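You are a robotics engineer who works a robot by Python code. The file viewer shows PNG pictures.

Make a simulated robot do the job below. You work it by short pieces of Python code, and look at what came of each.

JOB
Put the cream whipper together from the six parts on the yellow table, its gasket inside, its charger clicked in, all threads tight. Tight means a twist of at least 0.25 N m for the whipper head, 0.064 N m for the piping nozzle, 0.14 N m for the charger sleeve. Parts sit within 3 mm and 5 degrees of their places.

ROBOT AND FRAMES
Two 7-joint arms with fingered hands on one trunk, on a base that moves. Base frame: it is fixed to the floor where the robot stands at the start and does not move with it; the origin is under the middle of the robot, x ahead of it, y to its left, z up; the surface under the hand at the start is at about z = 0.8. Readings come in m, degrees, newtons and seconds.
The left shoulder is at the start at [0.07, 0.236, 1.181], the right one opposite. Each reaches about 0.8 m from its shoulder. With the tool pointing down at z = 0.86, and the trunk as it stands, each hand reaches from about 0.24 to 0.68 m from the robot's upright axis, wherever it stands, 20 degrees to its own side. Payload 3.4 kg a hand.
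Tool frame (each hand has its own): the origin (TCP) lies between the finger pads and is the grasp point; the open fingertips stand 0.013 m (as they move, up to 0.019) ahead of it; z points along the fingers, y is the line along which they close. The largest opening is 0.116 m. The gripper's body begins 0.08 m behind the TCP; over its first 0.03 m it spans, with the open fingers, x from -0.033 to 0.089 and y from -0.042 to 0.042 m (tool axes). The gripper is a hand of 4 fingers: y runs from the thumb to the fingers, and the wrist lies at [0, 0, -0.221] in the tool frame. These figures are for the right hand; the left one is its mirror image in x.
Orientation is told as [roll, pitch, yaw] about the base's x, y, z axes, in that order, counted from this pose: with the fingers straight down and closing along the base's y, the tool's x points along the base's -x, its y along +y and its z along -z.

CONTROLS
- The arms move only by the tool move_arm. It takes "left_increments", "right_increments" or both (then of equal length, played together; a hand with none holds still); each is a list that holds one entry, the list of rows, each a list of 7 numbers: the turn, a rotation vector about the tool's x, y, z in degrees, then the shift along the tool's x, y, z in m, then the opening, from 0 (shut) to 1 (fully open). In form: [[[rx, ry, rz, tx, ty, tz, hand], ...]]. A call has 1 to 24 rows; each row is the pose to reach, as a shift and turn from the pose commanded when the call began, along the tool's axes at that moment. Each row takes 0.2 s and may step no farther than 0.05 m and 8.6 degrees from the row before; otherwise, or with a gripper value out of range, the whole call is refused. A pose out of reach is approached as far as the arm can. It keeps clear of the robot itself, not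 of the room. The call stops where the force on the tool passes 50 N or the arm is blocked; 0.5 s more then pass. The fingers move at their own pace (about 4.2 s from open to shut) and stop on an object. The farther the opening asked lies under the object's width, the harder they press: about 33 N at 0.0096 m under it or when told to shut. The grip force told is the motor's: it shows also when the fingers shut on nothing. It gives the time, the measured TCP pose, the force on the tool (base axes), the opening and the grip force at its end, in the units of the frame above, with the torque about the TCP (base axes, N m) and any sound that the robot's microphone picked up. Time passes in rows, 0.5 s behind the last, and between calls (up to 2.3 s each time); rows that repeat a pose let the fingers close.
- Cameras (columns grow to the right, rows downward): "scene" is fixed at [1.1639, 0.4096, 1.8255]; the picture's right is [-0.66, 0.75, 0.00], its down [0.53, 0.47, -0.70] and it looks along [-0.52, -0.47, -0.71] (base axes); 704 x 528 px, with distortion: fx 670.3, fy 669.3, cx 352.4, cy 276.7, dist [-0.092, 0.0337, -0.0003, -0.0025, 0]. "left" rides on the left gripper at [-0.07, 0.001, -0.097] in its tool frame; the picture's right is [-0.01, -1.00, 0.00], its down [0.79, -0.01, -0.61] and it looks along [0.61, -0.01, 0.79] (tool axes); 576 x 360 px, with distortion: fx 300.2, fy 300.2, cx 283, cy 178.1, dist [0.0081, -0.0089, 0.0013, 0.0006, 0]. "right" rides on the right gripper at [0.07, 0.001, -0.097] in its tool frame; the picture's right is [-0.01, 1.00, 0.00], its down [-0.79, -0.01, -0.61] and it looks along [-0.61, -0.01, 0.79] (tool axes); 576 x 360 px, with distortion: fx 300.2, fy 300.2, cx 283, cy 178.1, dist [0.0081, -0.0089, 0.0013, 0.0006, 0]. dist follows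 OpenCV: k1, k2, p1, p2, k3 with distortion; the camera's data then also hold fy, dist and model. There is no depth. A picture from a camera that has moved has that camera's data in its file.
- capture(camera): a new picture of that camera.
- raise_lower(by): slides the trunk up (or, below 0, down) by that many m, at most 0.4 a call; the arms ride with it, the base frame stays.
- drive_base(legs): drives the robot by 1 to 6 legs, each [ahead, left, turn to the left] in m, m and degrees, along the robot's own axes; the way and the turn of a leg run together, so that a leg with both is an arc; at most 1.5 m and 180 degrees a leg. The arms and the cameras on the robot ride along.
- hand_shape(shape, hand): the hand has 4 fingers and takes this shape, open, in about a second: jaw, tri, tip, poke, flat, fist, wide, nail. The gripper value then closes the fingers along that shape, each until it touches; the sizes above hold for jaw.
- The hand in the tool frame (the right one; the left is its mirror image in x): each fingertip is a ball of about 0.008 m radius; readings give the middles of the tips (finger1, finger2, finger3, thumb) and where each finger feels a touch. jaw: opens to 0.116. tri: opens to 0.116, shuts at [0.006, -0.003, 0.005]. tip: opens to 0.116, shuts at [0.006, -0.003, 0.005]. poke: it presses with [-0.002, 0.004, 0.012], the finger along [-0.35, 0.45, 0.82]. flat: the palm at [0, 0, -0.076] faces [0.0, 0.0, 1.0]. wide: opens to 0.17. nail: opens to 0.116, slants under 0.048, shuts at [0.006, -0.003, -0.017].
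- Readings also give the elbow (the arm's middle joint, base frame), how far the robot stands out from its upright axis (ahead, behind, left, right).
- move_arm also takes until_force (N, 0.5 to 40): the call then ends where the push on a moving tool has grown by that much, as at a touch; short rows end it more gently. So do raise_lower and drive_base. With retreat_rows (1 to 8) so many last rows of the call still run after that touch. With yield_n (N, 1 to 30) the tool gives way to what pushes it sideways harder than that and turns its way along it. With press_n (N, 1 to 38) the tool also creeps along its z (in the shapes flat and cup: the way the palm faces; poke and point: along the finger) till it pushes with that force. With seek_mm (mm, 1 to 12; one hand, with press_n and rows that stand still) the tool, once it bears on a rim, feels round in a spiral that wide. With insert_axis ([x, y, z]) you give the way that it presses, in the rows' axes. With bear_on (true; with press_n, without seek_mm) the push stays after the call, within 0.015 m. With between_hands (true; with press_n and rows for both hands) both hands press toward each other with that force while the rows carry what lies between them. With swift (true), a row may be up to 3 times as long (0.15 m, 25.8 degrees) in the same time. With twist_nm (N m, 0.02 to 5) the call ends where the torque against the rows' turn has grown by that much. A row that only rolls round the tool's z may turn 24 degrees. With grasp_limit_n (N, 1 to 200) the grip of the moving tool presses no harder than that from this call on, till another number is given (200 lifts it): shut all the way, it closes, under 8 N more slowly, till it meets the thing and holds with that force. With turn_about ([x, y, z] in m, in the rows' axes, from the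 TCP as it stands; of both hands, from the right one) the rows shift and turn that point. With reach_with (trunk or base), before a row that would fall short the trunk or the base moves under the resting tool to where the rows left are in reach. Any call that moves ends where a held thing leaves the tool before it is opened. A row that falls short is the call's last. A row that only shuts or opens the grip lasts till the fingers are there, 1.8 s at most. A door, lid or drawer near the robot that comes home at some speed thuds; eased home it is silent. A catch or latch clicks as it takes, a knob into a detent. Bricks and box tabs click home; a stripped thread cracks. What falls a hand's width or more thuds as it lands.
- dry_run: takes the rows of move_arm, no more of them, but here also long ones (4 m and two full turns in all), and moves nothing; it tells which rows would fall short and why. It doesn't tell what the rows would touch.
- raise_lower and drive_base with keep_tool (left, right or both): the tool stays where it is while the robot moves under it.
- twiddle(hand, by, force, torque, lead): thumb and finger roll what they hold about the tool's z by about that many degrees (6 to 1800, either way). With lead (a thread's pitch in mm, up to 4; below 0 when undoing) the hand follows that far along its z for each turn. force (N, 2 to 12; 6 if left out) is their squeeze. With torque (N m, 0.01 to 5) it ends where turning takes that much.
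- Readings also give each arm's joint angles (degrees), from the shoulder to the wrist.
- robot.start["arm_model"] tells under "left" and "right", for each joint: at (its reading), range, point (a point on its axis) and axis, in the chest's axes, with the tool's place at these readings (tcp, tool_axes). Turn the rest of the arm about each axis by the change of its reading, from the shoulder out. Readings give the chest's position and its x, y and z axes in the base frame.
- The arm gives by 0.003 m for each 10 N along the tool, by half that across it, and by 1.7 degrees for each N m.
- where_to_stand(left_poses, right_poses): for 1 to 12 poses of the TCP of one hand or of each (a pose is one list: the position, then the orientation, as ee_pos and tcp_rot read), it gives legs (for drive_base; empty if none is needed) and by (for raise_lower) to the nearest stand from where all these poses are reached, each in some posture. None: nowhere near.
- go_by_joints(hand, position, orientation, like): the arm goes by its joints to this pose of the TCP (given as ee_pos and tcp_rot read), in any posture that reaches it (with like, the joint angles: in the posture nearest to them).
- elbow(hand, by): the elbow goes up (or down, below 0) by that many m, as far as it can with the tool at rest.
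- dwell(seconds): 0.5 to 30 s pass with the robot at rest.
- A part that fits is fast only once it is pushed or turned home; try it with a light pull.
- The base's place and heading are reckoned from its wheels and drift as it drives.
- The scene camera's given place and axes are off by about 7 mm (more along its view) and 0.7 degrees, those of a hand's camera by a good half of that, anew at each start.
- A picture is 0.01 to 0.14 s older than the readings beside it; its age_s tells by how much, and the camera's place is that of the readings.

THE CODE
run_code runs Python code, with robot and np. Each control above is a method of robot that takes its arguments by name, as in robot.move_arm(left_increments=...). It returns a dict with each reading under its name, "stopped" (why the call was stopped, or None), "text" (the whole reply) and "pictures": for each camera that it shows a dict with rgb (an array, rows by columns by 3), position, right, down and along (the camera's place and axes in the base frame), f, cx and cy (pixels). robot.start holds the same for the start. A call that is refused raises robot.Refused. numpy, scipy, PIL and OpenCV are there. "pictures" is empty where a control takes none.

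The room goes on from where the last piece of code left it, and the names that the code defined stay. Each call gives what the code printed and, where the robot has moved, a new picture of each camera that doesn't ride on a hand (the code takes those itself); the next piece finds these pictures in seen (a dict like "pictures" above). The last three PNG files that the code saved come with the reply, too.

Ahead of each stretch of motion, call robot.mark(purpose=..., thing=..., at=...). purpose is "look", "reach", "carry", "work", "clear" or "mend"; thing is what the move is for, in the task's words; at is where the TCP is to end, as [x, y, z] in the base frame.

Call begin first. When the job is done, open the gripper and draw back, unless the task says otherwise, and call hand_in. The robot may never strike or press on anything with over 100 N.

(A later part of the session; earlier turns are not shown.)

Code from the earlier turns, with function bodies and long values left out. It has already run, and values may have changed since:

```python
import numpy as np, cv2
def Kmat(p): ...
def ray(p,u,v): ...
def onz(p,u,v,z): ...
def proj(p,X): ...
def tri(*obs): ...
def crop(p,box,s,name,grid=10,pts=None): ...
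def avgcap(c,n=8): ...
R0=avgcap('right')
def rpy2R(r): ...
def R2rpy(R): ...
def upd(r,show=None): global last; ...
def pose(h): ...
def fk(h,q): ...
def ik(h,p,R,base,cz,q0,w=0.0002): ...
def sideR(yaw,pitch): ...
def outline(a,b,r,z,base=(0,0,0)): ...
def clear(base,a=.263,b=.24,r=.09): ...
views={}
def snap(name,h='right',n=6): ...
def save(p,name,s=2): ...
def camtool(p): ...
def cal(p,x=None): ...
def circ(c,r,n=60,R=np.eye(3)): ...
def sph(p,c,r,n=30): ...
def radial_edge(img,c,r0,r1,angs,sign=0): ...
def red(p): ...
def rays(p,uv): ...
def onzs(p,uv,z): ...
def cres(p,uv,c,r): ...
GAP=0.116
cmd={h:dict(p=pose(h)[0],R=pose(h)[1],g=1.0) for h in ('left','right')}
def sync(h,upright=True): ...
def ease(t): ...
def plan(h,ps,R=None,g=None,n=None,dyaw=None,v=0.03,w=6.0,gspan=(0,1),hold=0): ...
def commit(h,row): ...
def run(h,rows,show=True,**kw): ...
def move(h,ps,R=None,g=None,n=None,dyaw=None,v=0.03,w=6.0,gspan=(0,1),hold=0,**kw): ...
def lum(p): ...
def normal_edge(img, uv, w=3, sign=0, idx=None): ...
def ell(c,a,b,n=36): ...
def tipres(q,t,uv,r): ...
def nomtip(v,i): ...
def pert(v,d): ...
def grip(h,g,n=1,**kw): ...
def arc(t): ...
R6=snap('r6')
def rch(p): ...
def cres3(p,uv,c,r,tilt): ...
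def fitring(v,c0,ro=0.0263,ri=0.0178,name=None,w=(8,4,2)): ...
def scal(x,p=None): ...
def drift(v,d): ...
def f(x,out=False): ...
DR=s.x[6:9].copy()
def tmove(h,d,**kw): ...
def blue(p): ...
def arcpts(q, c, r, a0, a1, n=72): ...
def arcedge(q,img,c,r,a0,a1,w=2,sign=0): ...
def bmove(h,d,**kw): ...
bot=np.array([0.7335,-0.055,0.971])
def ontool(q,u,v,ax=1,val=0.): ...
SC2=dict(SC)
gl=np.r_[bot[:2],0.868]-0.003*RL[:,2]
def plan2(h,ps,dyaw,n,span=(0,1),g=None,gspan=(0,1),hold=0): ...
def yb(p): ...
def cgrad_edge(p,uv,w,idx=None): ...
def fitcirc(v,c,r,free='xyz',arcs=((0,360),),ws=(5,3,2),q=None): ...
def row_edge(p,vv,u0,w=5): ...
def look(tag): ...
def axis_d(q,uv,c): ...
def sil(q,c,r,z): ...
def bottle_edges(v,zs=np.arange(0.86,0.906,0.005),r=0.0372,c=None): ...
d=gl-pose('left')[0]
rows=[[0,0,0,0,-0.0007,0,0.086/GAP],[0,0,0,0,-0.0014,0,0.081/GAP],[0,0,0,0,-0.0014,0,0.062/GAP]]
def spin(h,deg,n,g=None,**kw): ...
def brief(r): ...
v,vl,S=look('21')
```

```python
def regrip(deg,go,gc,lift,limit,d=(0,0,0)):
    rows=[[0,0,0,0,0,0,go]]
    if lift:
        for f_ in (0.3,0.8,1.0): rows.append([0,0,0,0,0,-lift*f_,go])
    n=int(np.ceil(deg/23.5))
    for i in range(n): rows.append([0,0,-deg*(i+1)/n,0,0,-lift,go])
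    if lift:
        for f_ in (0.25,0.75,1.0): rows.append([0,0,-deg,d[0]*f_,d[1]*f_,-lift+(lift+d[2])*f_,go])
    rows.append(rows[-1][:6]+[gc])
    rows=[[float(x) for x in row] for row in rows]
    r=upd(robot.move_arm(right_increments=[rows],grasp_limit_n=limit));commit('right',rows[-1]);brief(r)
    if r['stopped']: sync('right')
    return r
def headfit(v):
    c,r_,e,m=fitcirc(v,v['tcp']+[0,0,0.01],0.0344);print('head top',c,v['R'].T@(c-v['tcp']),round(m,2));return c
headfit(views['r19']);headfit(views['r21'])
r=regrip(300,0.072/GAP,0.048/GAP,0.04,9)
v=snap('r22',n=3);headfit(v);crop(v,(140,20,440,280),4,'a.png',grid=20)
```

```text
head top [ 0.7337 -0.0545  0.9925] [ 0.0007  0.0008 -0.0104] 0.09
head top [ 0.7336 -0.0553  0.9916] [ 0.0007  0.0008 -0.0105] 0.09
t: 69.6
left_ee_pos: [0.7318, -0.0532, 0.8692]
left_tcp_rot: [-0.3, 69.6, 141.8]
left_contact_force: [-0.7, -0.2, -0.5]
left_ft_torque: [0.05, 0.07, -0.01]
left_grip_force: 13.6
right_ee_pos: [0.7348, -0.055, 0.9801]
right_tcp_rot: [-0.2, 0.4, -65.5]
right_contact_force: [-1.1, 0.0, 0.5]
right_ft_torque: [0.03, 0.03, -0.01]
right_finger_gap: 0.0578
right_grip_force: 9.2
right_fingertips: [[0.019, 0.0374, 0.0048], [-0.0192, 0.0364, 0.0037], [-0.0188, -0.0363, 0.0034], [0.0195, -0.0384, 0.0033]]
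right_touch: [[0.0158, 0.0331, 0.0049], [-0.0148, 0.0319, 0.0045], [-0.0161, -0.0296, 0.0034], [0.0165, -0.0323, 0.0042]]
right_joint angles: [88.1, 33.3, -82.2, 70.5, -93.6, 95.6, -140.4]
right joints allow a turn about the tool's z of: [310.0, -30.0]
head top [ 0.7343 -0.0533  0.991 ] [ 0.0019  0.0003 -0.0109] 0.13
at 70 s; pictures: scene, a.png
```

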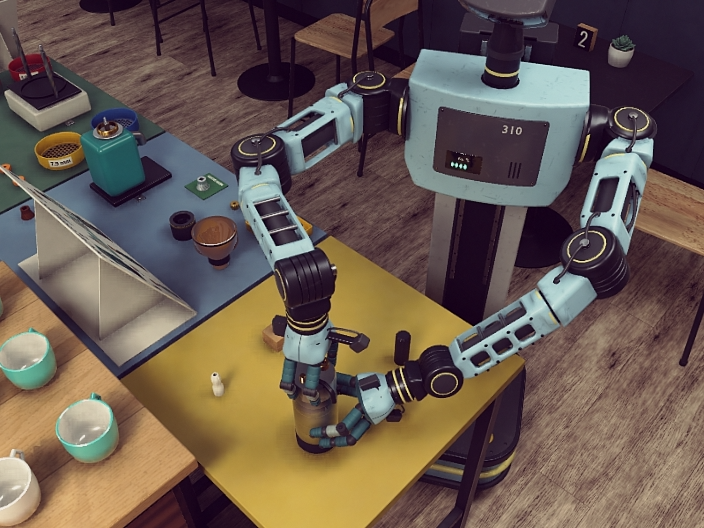

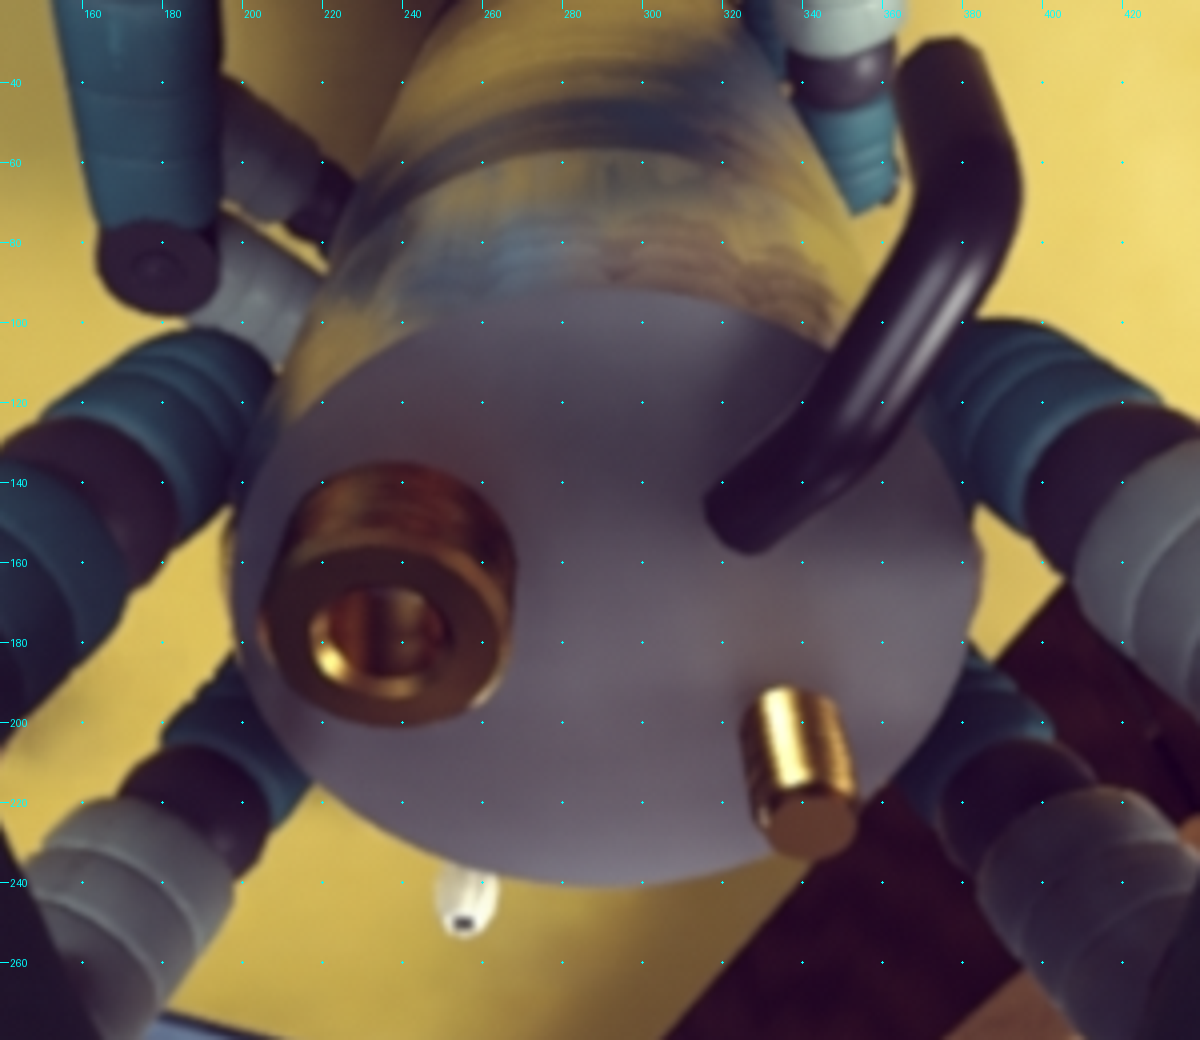

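```python
try:
    r=spin('right',300,24,press_n=3,twist_nm=0.15,turn_about=[0.0013,-0.0002,0])
except robot.Refused as e: print(e)
else:
    v=snap('r23',n=3);headfit(v);crop(v,(140,20,440,280),4,'a.png',grid=20)
```

```text
t: 75.1
left_ee_pos: [0.7301, -0.0523, 0.8682]
left_tcp_rot: [-0.4, 69.5, 141.6]
left_contact_force: [-0.5, 0.2, 0.7]
left_ft_torque: [0.07, 0.11, -0.03]
left_grip_force: 13.1
right_ee_pos: [0.7351, -0.0549, 0.9779]
right_tcp_rot: [0.0, 0.0, -5.7]
right_contact_force: [0.3, 0.4, 2.4]
right_ft_torque: [-0.04, 0.01, 0.06]
right_finger_gap: 0.0577
right_grip_force: 8.8
right_fingertips: [[0.019, 0.0374, 0.0048], [-0.0191, 0.0365, 0.0053], [-0.0192, -0.0347, 0.0033], [0.0195, -0.0384, 0.0033]]
right_touch: [[0.0166, 0.033, 0.0049], [-0.0142, 0.0322, 0.0052], [-0.0162, -0.0297, 0.0036], [0.0162, -0.0318, 0.0032]]
right_joint angles: [82.8, 31.8, -73.6, 70.0, -100.3, 99.5, 159.2]
right joints allow a turn about the tool's z of: [10.0, -330.0]
head top [ 0.7333 -0.0543  0.9896] [ 0.0018  0.0004 -0.0117] 0.08
at 75 s; pictures: scene, a.png
```

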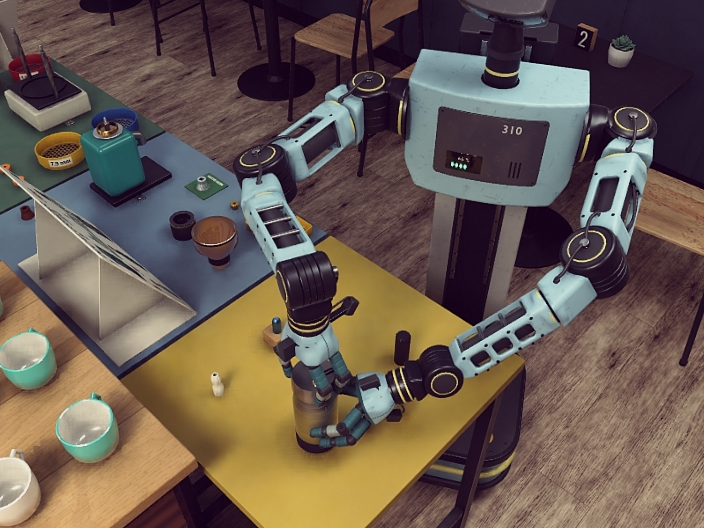

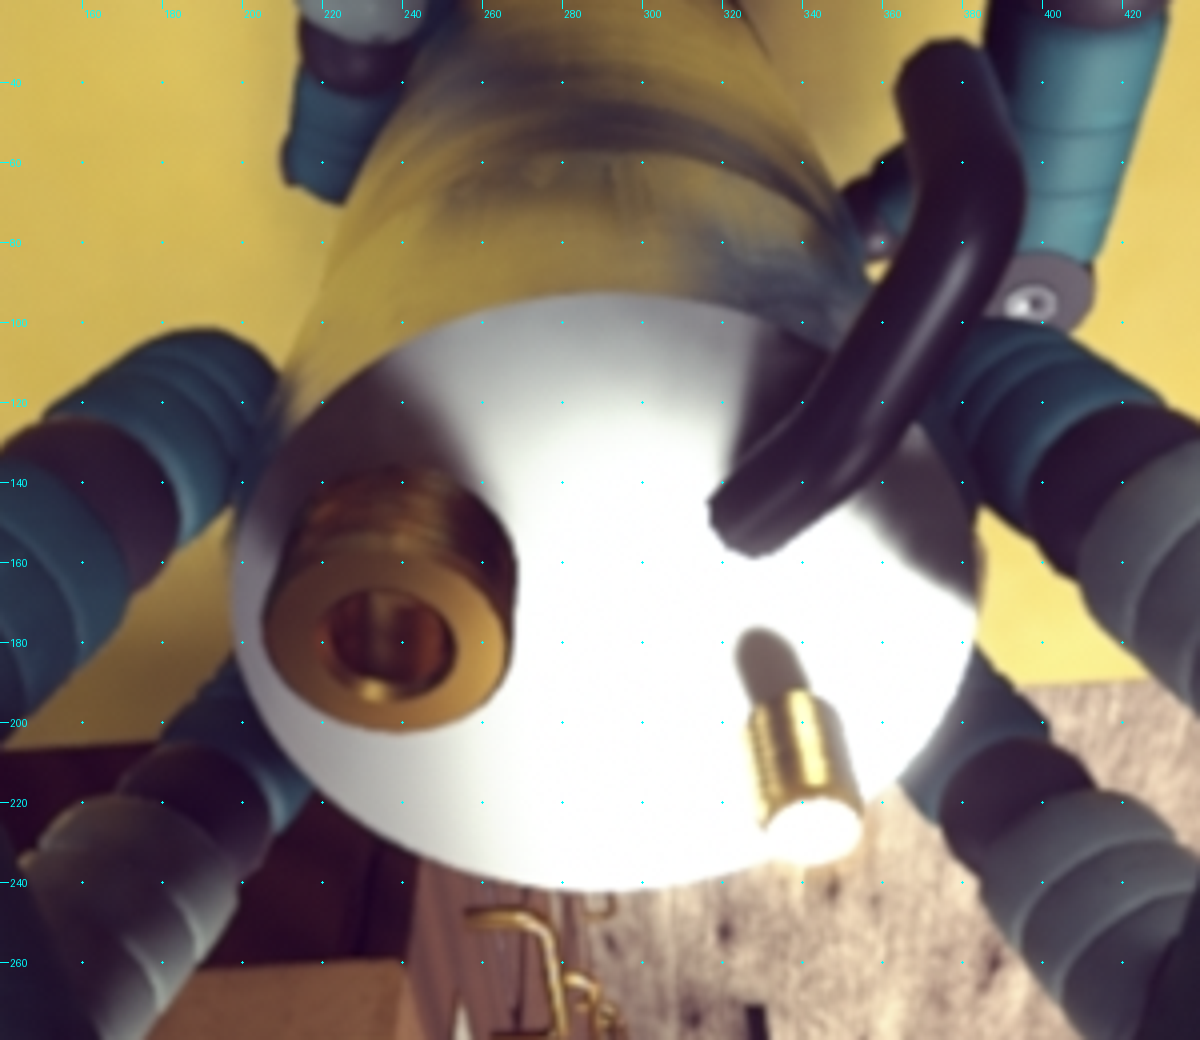

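```python
r=regrip(320,0.072/GAP,0.048/GAP,0.042,9,d=(0.0013,-0.0002,-0.001))
v=snap('r24',n=3);c=headfit(v);o=v['R'].T@(c-v['tcp'])-[0.0005,0.0006,0]
if np.linalg.norm(o[:2])<0.003 and not r['stopped']:
    r=spin('right',320,24,press_n=3,twist_nm=0.15,turn_about=[float(o[0]),float(o[1]),0])
    v=snap('r25',n=3);headfit(v)
crop(v,(140,20,440,280),4,'a.png',grid=20)
```

```text
t: 81.1
left_ee_pos: [0.7304, -0.0521, 0.8681]
left_tcp_rot: [-0.1, 69.5, 142.1]
left_contact_force: [-0.2, 0.6, -0.9]
left_ft_torque: [-0.03, 0.13, 0.0]
left_grip_force: 13.0
right_ee_pos: [0.7328, -0.0535, 0.9771]
right_tcp_rot: [0.0, -0.1, -45.9]
right_contact_force: [-1.2, -1.2, -0.3]
right_ft_torque: [-0.04, 0.04, -0.01]
right_finger_gap: 0.0573
right_grip_force: 9.2
right_fingertips: [[0.0187, 0.0355, 0.0044], [-0.0189, 0.0364, 0.0035], [-0.0194, -0.0371, 0.005], [0.0193, -0.0381, 0.0039]]
right_touch: [[0.0163, 0.031, 0.0037], [-0.0154, 0.0313, 0.0042], [-0.0156, -0.0325, 0.0042], [0.0167, -0.0321, 0.0031]]
right_joint angles: [86.7, 32.7, -80.5, 70.5, -95.5, 96.2, -159.8]
right joints allow a turn about the tool's z of: [330.0, -10.0]
head top [ 0.7326 -0.0536  0.9898] [ 0.0001 -0.0002 -0.0127] 0.14
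t: 86.7
left_ee_pos: [0.7304, -0.0523, 0.8691]
left_tcp_rot: [-0.1, 69.2, 141.6]
left_contact_force: [0.1, 1.2, -0.5]
left_ft_torque: [0.16, 0.14, 0.09]
left_grip_force: 13.7
right_ee_pos: [0.7339, -0.0541, 0.9753]
right_tcp_rot: [0.1, 0.0, 0.1]
right_contact_force: [0.5, -0.1, -0.1]
right_ft_torque: [-0.01, -0.05, -0.17]
right_finger_gap: 0.0568
right_grip_force: 8.6
right_fingertips: [[0.0189, 0.0369, 0.0045], [-0.0187, 0.0366, 0.004], [-0.019, -0.0356, 0.0036], [0.0186, -0.035, 0.0038]]
right_touch: [[0.016, 0.0322, 0.0042], [-0.0163, 0.0315, 0.0033], [-0.0164, -0.0317, 0.0039], [0.0175, -0.0304, 0.004]]
right_joint angles: [79.9, 31.5, -69.4, 70.9, -103.5, 101.1, 153.5]
right joints allow a turn about the tool's z of: [20.0, -320.0]
stopped in row 24 (right hand): the torque grew by the amount asked; the commanded pose is now the measured one
head top [ 0.7336 -0.0537  0.9885] [ 0.0003  0.0004 -0.0132] 0.1
at 87 s; pictures: scene, a.png
```

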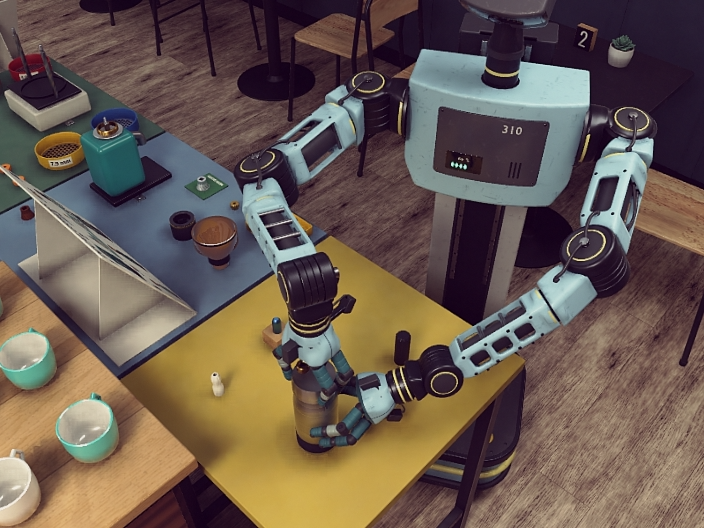

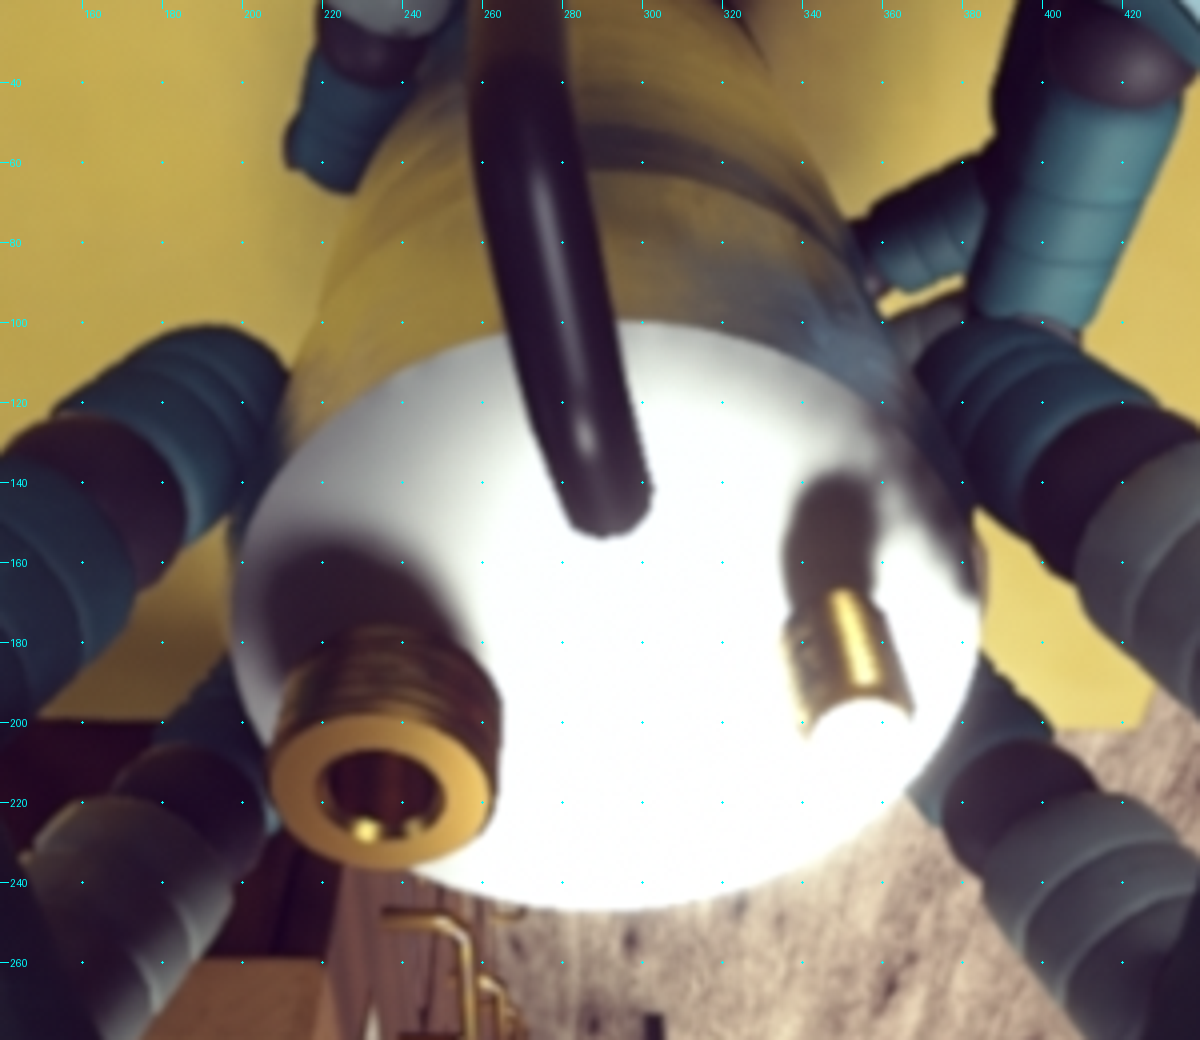

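```python
def step(deg,n=2,**kw):
    g=cmd['right']['g'];rows=[[0,0,deg*(i+1)/n,0,0,0,g] for i in range(n)]
    r=upd(robot.move_arm(right_increments=[rows],**kw));commit('right',rows[-1])
    print(r['t'],'yaw',r['right_tcp_rot'][2],'z',r['right_ee_pos'][2],'T',r['right_ft_torque'],'F',r['right_contact_force'],'TL',r['left_ft_torque'],'grip',r['right_grip_force'],'j7',r['right_joint angles'][6],r['stopped'],[l for l in r['text'].split('\n') if 'heard' in l])
    if r['stopped']: sync('right')
    return r
r=step(2.5,n=3,grasp_limit_n=18)
```

```text
87.6 yaw -1.7 z 0.9754 T [0.01, 0.01, 0.13] F [-0.1, -0.6, 0.3] TL [0.08, 0.13, -0.14] grip 17.8 j7 155.2 None []
at 88 s; pictures: scene
```

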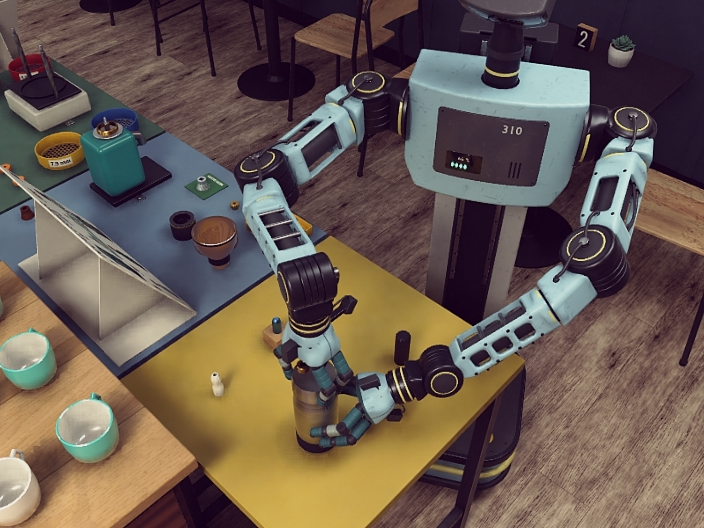

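```python
r=step(3)
```

```text
88.3 yaw -4.1 z 0.9742 T [0.0, 0.01, 0.48] F [-2.9, 0.1, 0.1] TL [0.1, 0.17, -0.48] grip 17.9 j7 157.7 None []
at 88 s; pictures: scene
```

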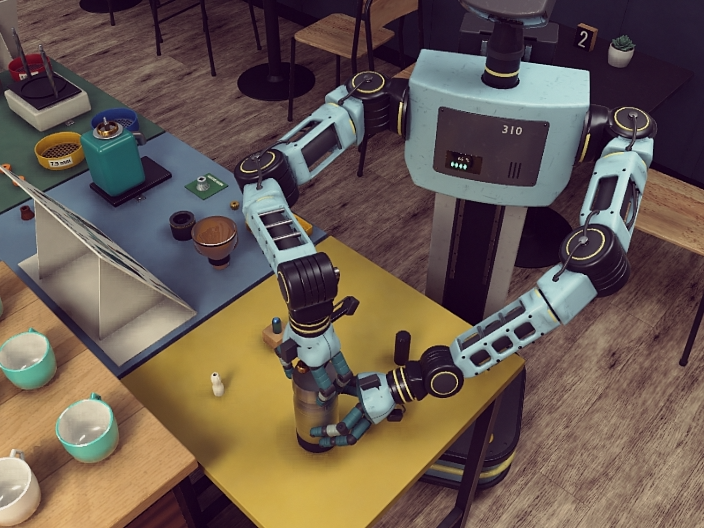

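```python
robot.mark(purpose='clear',thing='whipper head',at=[0.7335,-0.054,1.03])
go=0.072/GAP
rows=[[0,0,0,0,0,0,go]]+[[0,0,0,0,0,-0.055*ease(i/4),go+0.04*i] for i in range(1,5)]
r=upd(robot.move_arm(right_increments=[rows]));commit('right',rows[-1]);brief(r)
v=snap('r26');S=avgcap('scene');views['s26']=S;vl=snap('l26','left')
c,_,e,m=fitcirc(v,[0.7335,-0.054,0.9885],0.0344);print(c,m)
crop(v,(190,20,390,200),6,'a.png',pts=e);crop(vl,(100,25,175,115),12,'b.png');crop(S,(260,310,370,420),9,'c.png')
```

```text
t: 90.7
left_ee_pos: [0.7293, -0.0522, 0.8686]
left_tcp_rot: [-0.2, 69.1, 141.5]
left_contact_force: [-1.4, -1.1, 0.5]
left_ft_torque: [0.17, 0.11, 0.03]
left_grip_force: 12.8
right_ee_pos: [0.732, -0.0543, 1.028]
right_tcp_rot: [0.2, 0.1, -4.9]
right_contact_force: [0.6, 0.3, 0.8]
right_ft_torque: [0.02, 0.0, 0.01]
right_finger_gap: 0.0906
right_grip_force: 0.2
right_fingertips: [[0.0185, 0.0534, 0.0051], [-0.0186, 0.0534, 0.0058], [-0.0199, -0.0529, 0.0048], [0.0177, -0.0531, 0.0045]]
right_joint angles: [85.2, 30.0, -67.3, 68.7, -101.5, 107.0, 158.1]
right joints allow a turn about the tool's z of: [10.0, -330.0]
[ 0.7321 -0.0541  0.9866] 0.08500346300582134
at 91 s; pictures: scene, a.png, b.png, c.png
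```

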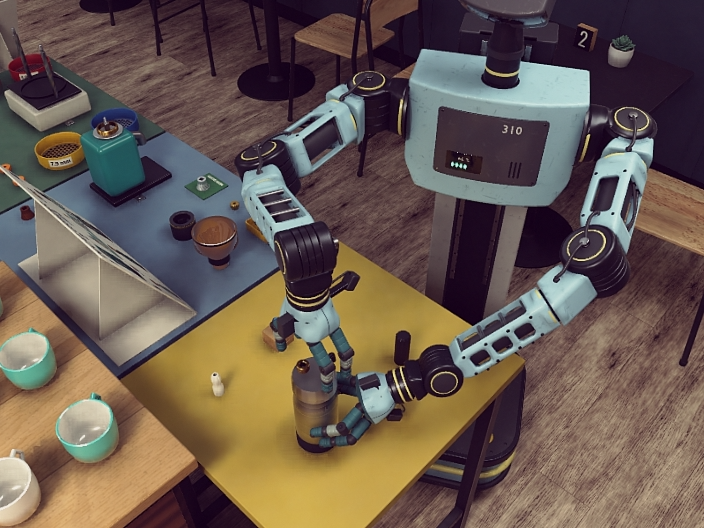

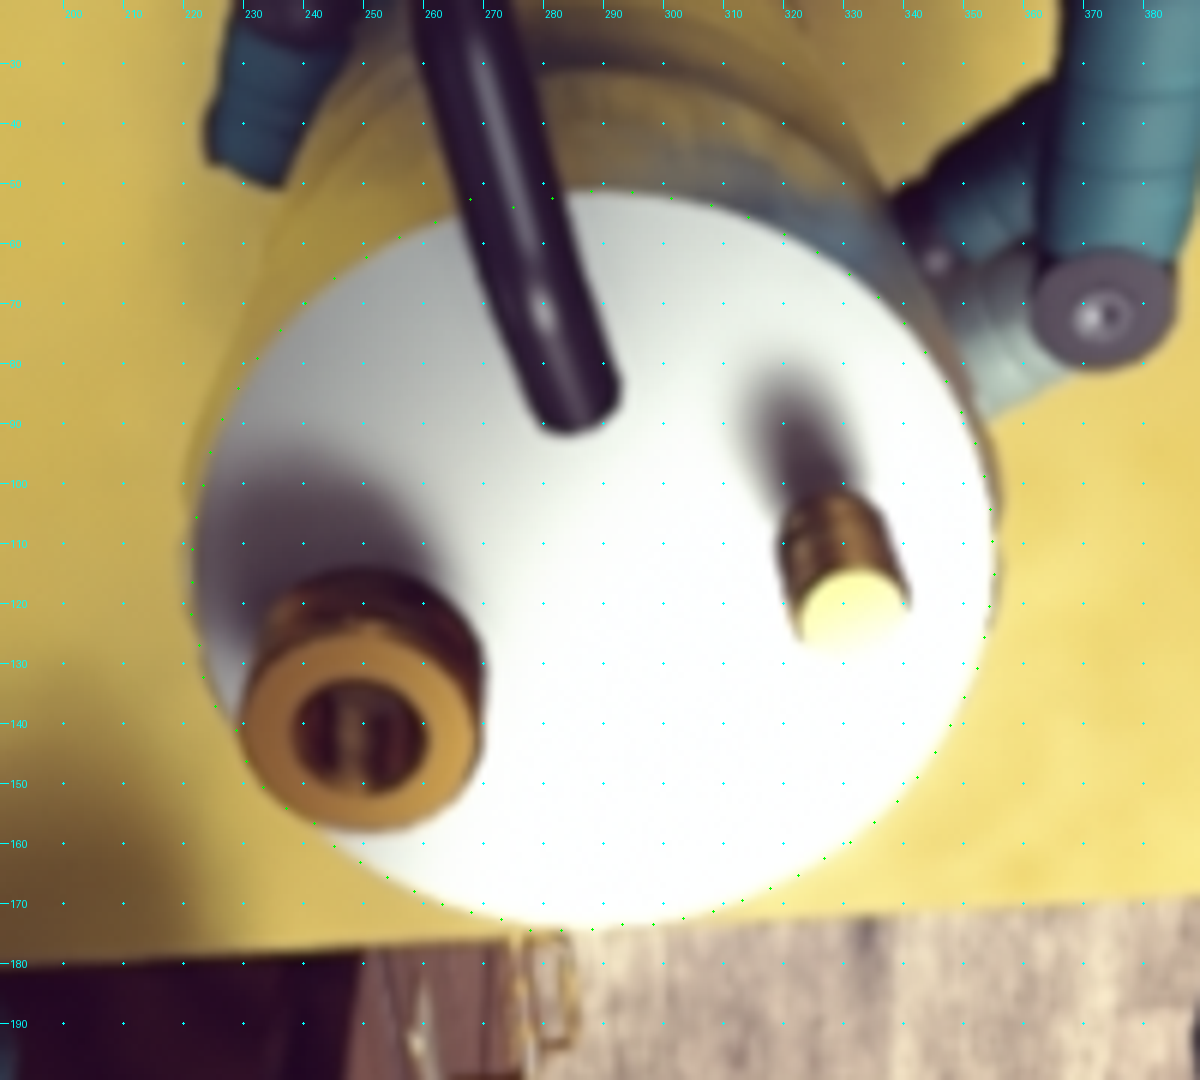

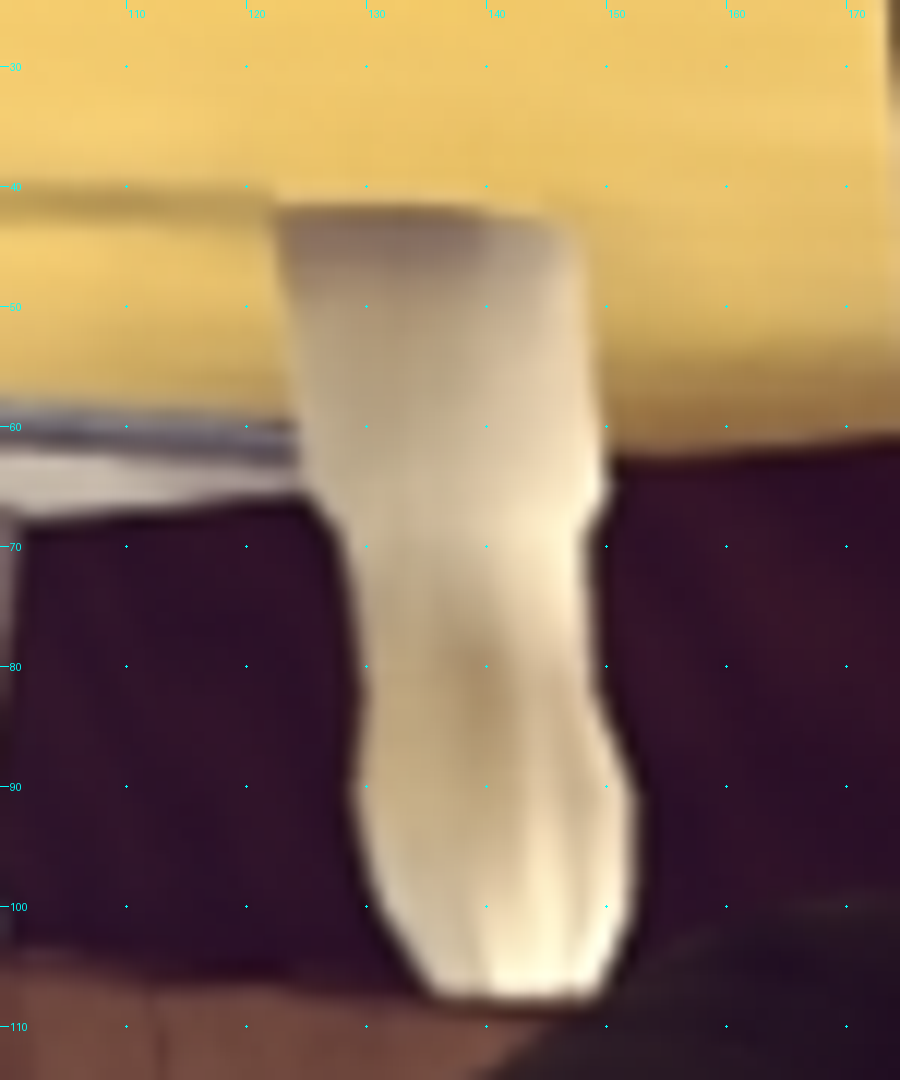

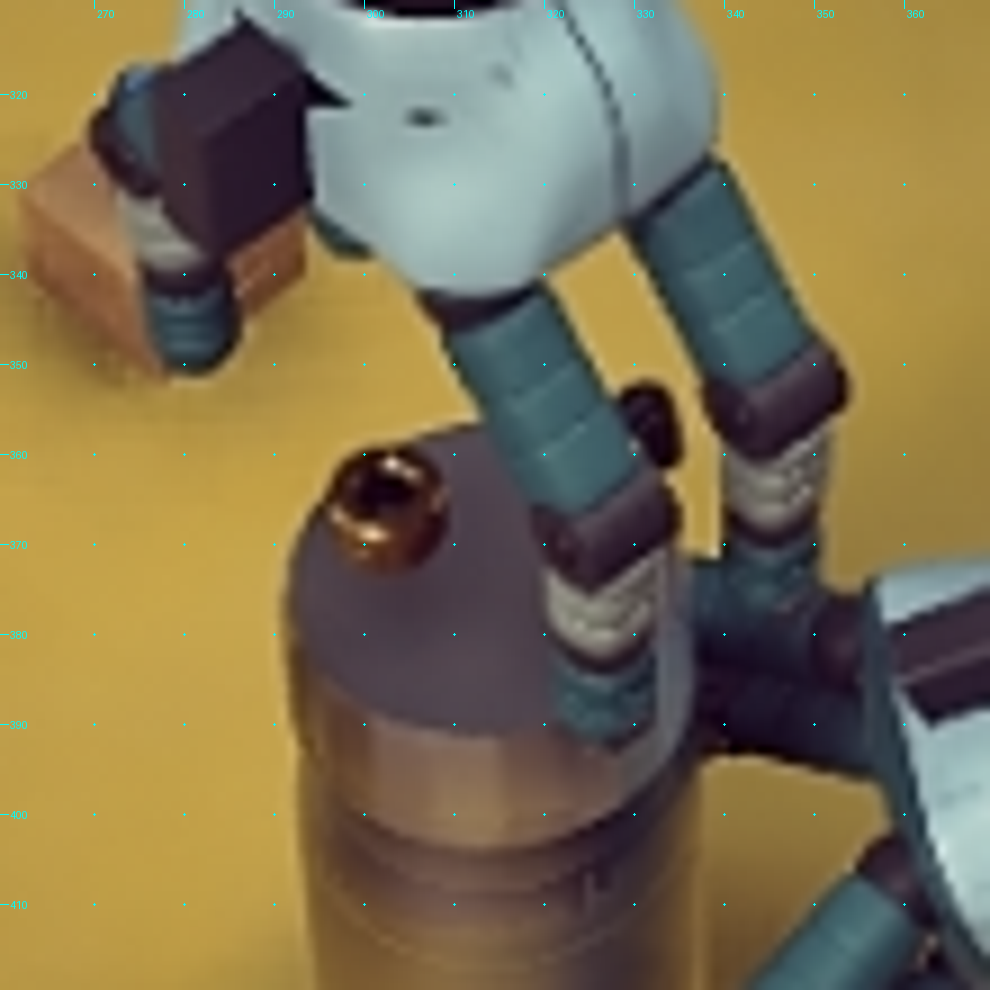

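```python
q=cal(v);ht=c.copy()
ci,ri,e,m=fitcirc(v,onz(q,250,142.5,ht[2]+0.0125),0.0105,'xyr',ws=(3,2));print('inlet',ci,ri,np.linalg.norm((ci-ht)[:2]))
sp=onz(q,331.8,122,ht[2]+0.0145);print('spout',sp,np.linalg.norm((sp-ht)[:2]))
noz=np.array([0.7841,-0.2600,0.8534])
for uv in [((122.5,42),(147.5,43.5)),((124.7,65),(150.3,65.5)),((128,70),(148.3,70)),((130,82),(149,82)),((129,90),(152.5,91)),((131,100),(152,100)),((135.5,107),(149,107.5))]:
    d=rays(vl,uv);a=np.arctan2(d[:,1],d[:,0]);L=np.linalg.norm((noz-vl['position'])[:2])
    print('dia',round(L*abs(a[0]-a[1]),4),'z',round(vl['position'][2]+L*np.mean(d[:,2]/np.linalg.norm(d[:,:2],axis=1)),4))
robot.mark(purpose='reach',thing='piping nozzle',at=[0.784,-0.26,0.818])
r=upd(robot.hand_shape(shape='tri',hand='right'),'right');cmd['right']['g']=1.0
v=snap('r27',n=2);save(v,'a.png')
```

```text
inlet [ 0.7349 -0.0736  0.9991] 0.010106854826700623 0.019709609239950163
spout [ 0.7272 -0.0335  1.0011] 0.02121598640649594
dia 0.0199 z 0.801
dia 0.0208 z 0.8196
dia 0.0166 z 0.8236
dia 0.0157 z 0.8339
dia 0.0195 z 0.8413
dia 0.0176 z 0.8497
dia 0.0114 z 0.8563
t: 91.6
right_ee_pos: [0.7321, -0.0544, 1.0276]
right_tcp_rot: [0.1, 0.1, -4.9]
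right_contact_force: [-0.2, 1.0, 0.1]
right_ft_torque: [-0.06, 0.03, -0.02]
right_finger_gap: 0.1156
right_grip_force: 0.0
right_shape: tri
right_fingertips: [[0.0185, 0.0661, 0.0054], [-0.0192, 0.0659, 0.0039], [-0.0188, -0.0659, 0.004], [0.0185, -0.0665, 0.0048]]
right_joint angles: [85.2, 30.0, -67.4, 68.7, -101.6, 106.9, 158.2]
right_elbow: [0.5721, -0.3029, 1.1685]
trunk travel left (down, up): [-0.685, 0.255]
robot x, y, heading: [0.1295, -0.137, 27.1]
chest position: [0.132, -0.1363, 1.1776]
at 92 s; pictures: scene, a.png
```

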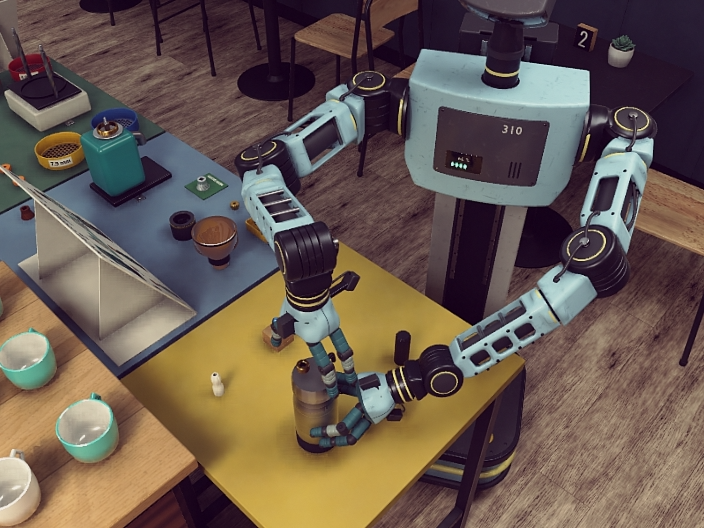

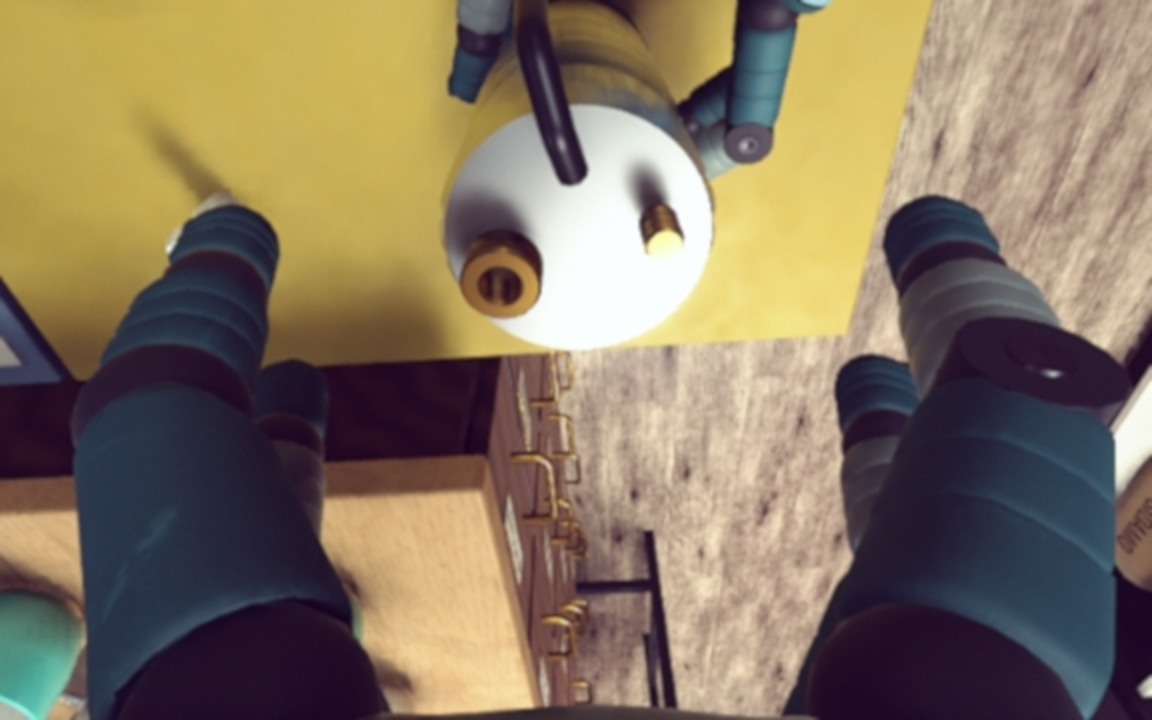

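```python
cc=tri((SC2,196,465),(cal(drift(R0,DR)),343.5,321.5),(cal(v),243,228));print(cc)
rows=plan('right',[[0.75,-0.16,1.03],[0.775,-0.245,0.97],[0.781,-0.258,0.876]],dyaw=105,g=0.036/GAP,n=18,gspan=(0,0.85))
d=robot.dry_run(right_increments=[rows]);print(d['text'])
if cc[0][0]>0.88 and 'fall short' not in d['text']:
    r=run('right',rows)
    v=snap('r28');save(v,'a.png');S=avgcap('scene',4);crop(S,(160,300,280,410),9,'c.png');vl=snap('l28','left',3);crop(vl,(60,25,210,155),7,'b.png')
```

```text
(array([ 0.9292, -0.1247,  0.8853]), [0.0027, 0.0095, 0.01])
every row is in reach
right fingertips at the last pose, as now bent (base frame): [[0.719, -0.288, 0.87], [0.713, -0.25, 0.87], [0.843, -0.228, 0.87], [0.849, -0.264, 0.87]]
t: 95.7
right_ee_pos: [0.7812, -0.2579, 0.8758]
right_tcp_rot: [0.1, -0.2, 99.8]
right_contact_force: [0.5, -0.4, -0.2]
right_ft_torque: [-0.01, 0.01, -0.01]
right_finger_gap: 0.0354
right_grip_force: 0.0
right_shape: tri
right_fingertips: [[0.0192, 0.026, 0.0056], [-0.019, 0.025, 0.0051], [-0.0194, -0.0263, 0.0042], [0.019, -0.0256, 0.0049]]
right_joint angles: [68.6, 59.5, -73.3, 76.3, -99.8, 85.5, 33.0]
right_elbow: [0.534, -0.4422, 1.1284]
right joints allow a turn about the tool's z of: [140.0, -200.0]
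trunk travel left (down, up): [-0.685, 0.255]
robot x, y, heading: [0.1295, -0.137, 27.1]
chest position: [0.132, -0.137, 1.1781]
at 96 s; pictures: scene, a.png, c.png, b.png
```

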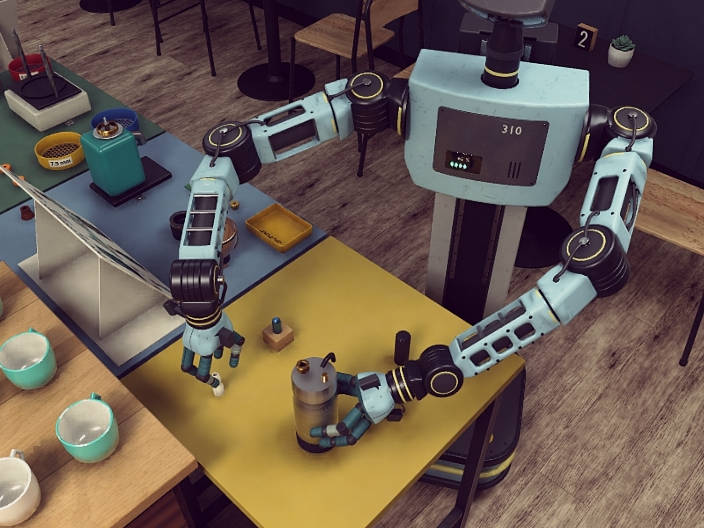

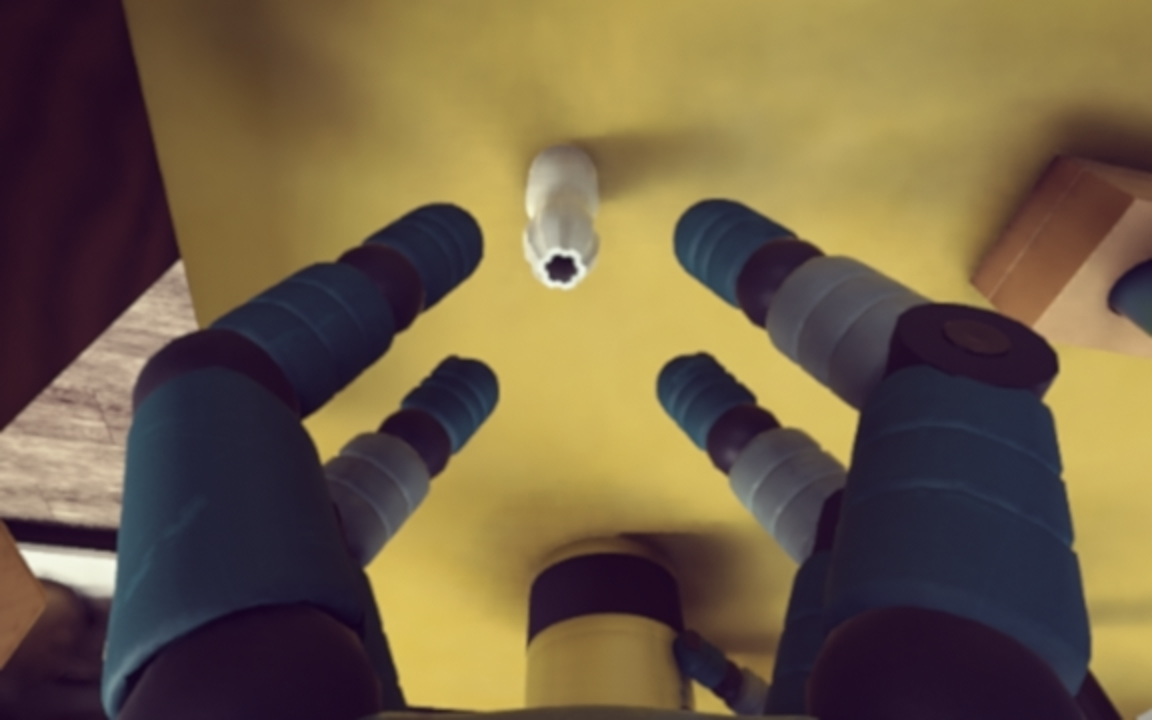

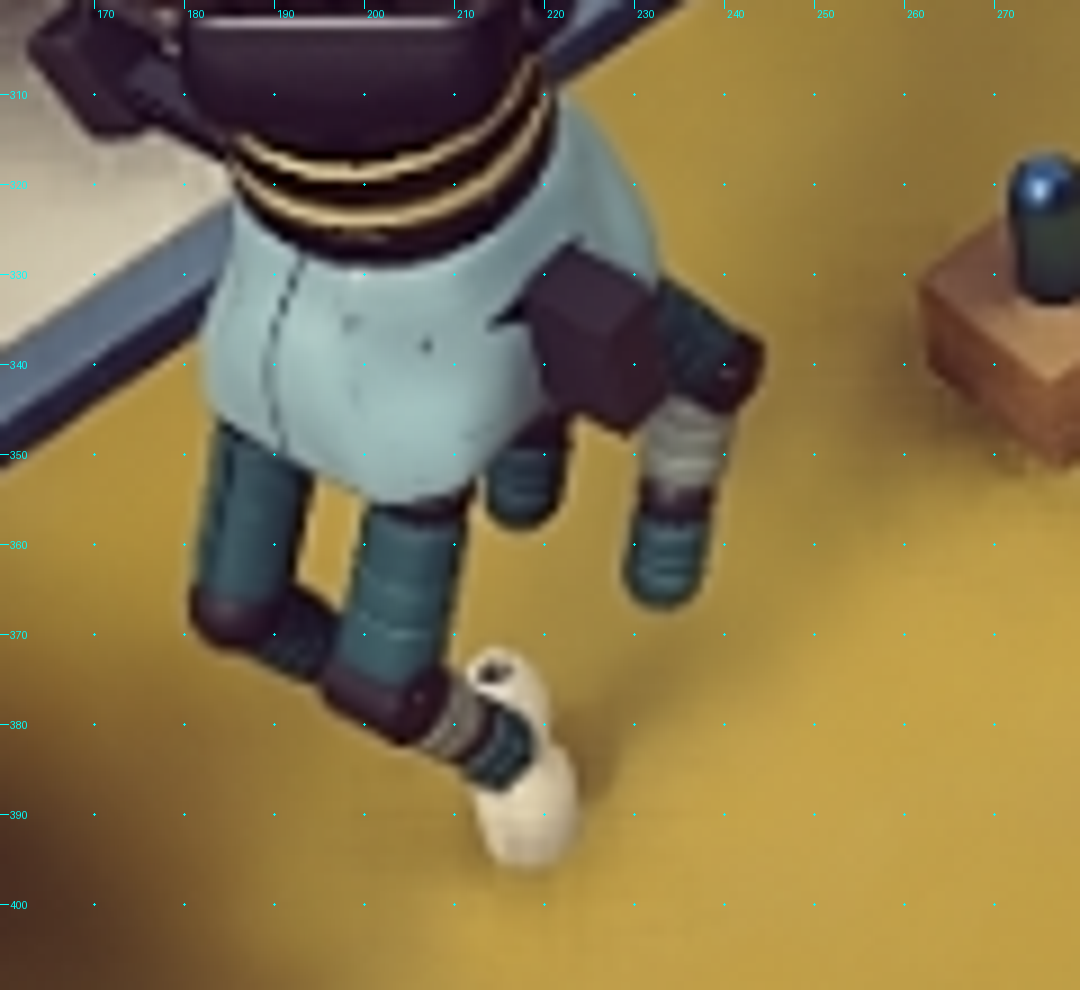

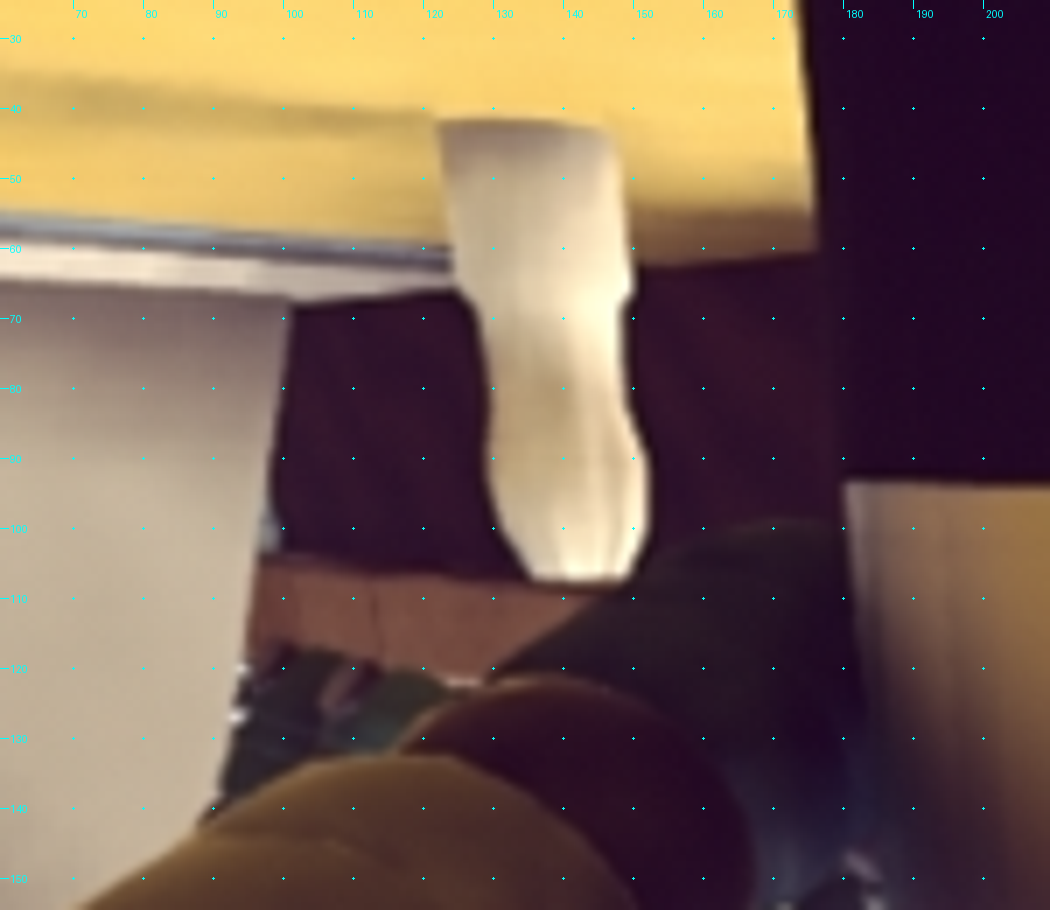

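```python
v=views['r28'];q=cal(v)
cb,rb,e,m=fitcirc(v,onz(q,282,72.5,0.8005)+v['R']@[-0.0098,0,0],0.0098,'xy',arcs=((-75,75),),ws=(3,2));print(cb,m)
for z in (0.853,0.855): print(onz(q,280.7,133.6,z))
print(tri((q,280.7,133.6),(cal(R6),111.5,112)))
crop(v,(245,60,320,155),11,'a.png',pts=np.r_[e,proj(q,circ(cb,rb)),[[280.7,133.6]]])
```

```text
[ 0.7858 -0.2613  0.8005] 0.09156876441815051
[ 0.7852 -0.2602  0.853 ]
[ 0.7853 -0.2613  0.855 ]
(array([ 0.7852, -0.2602,  0.8531]), [0.0001, 0.0001])
at 96 s; pictures: a.png
```

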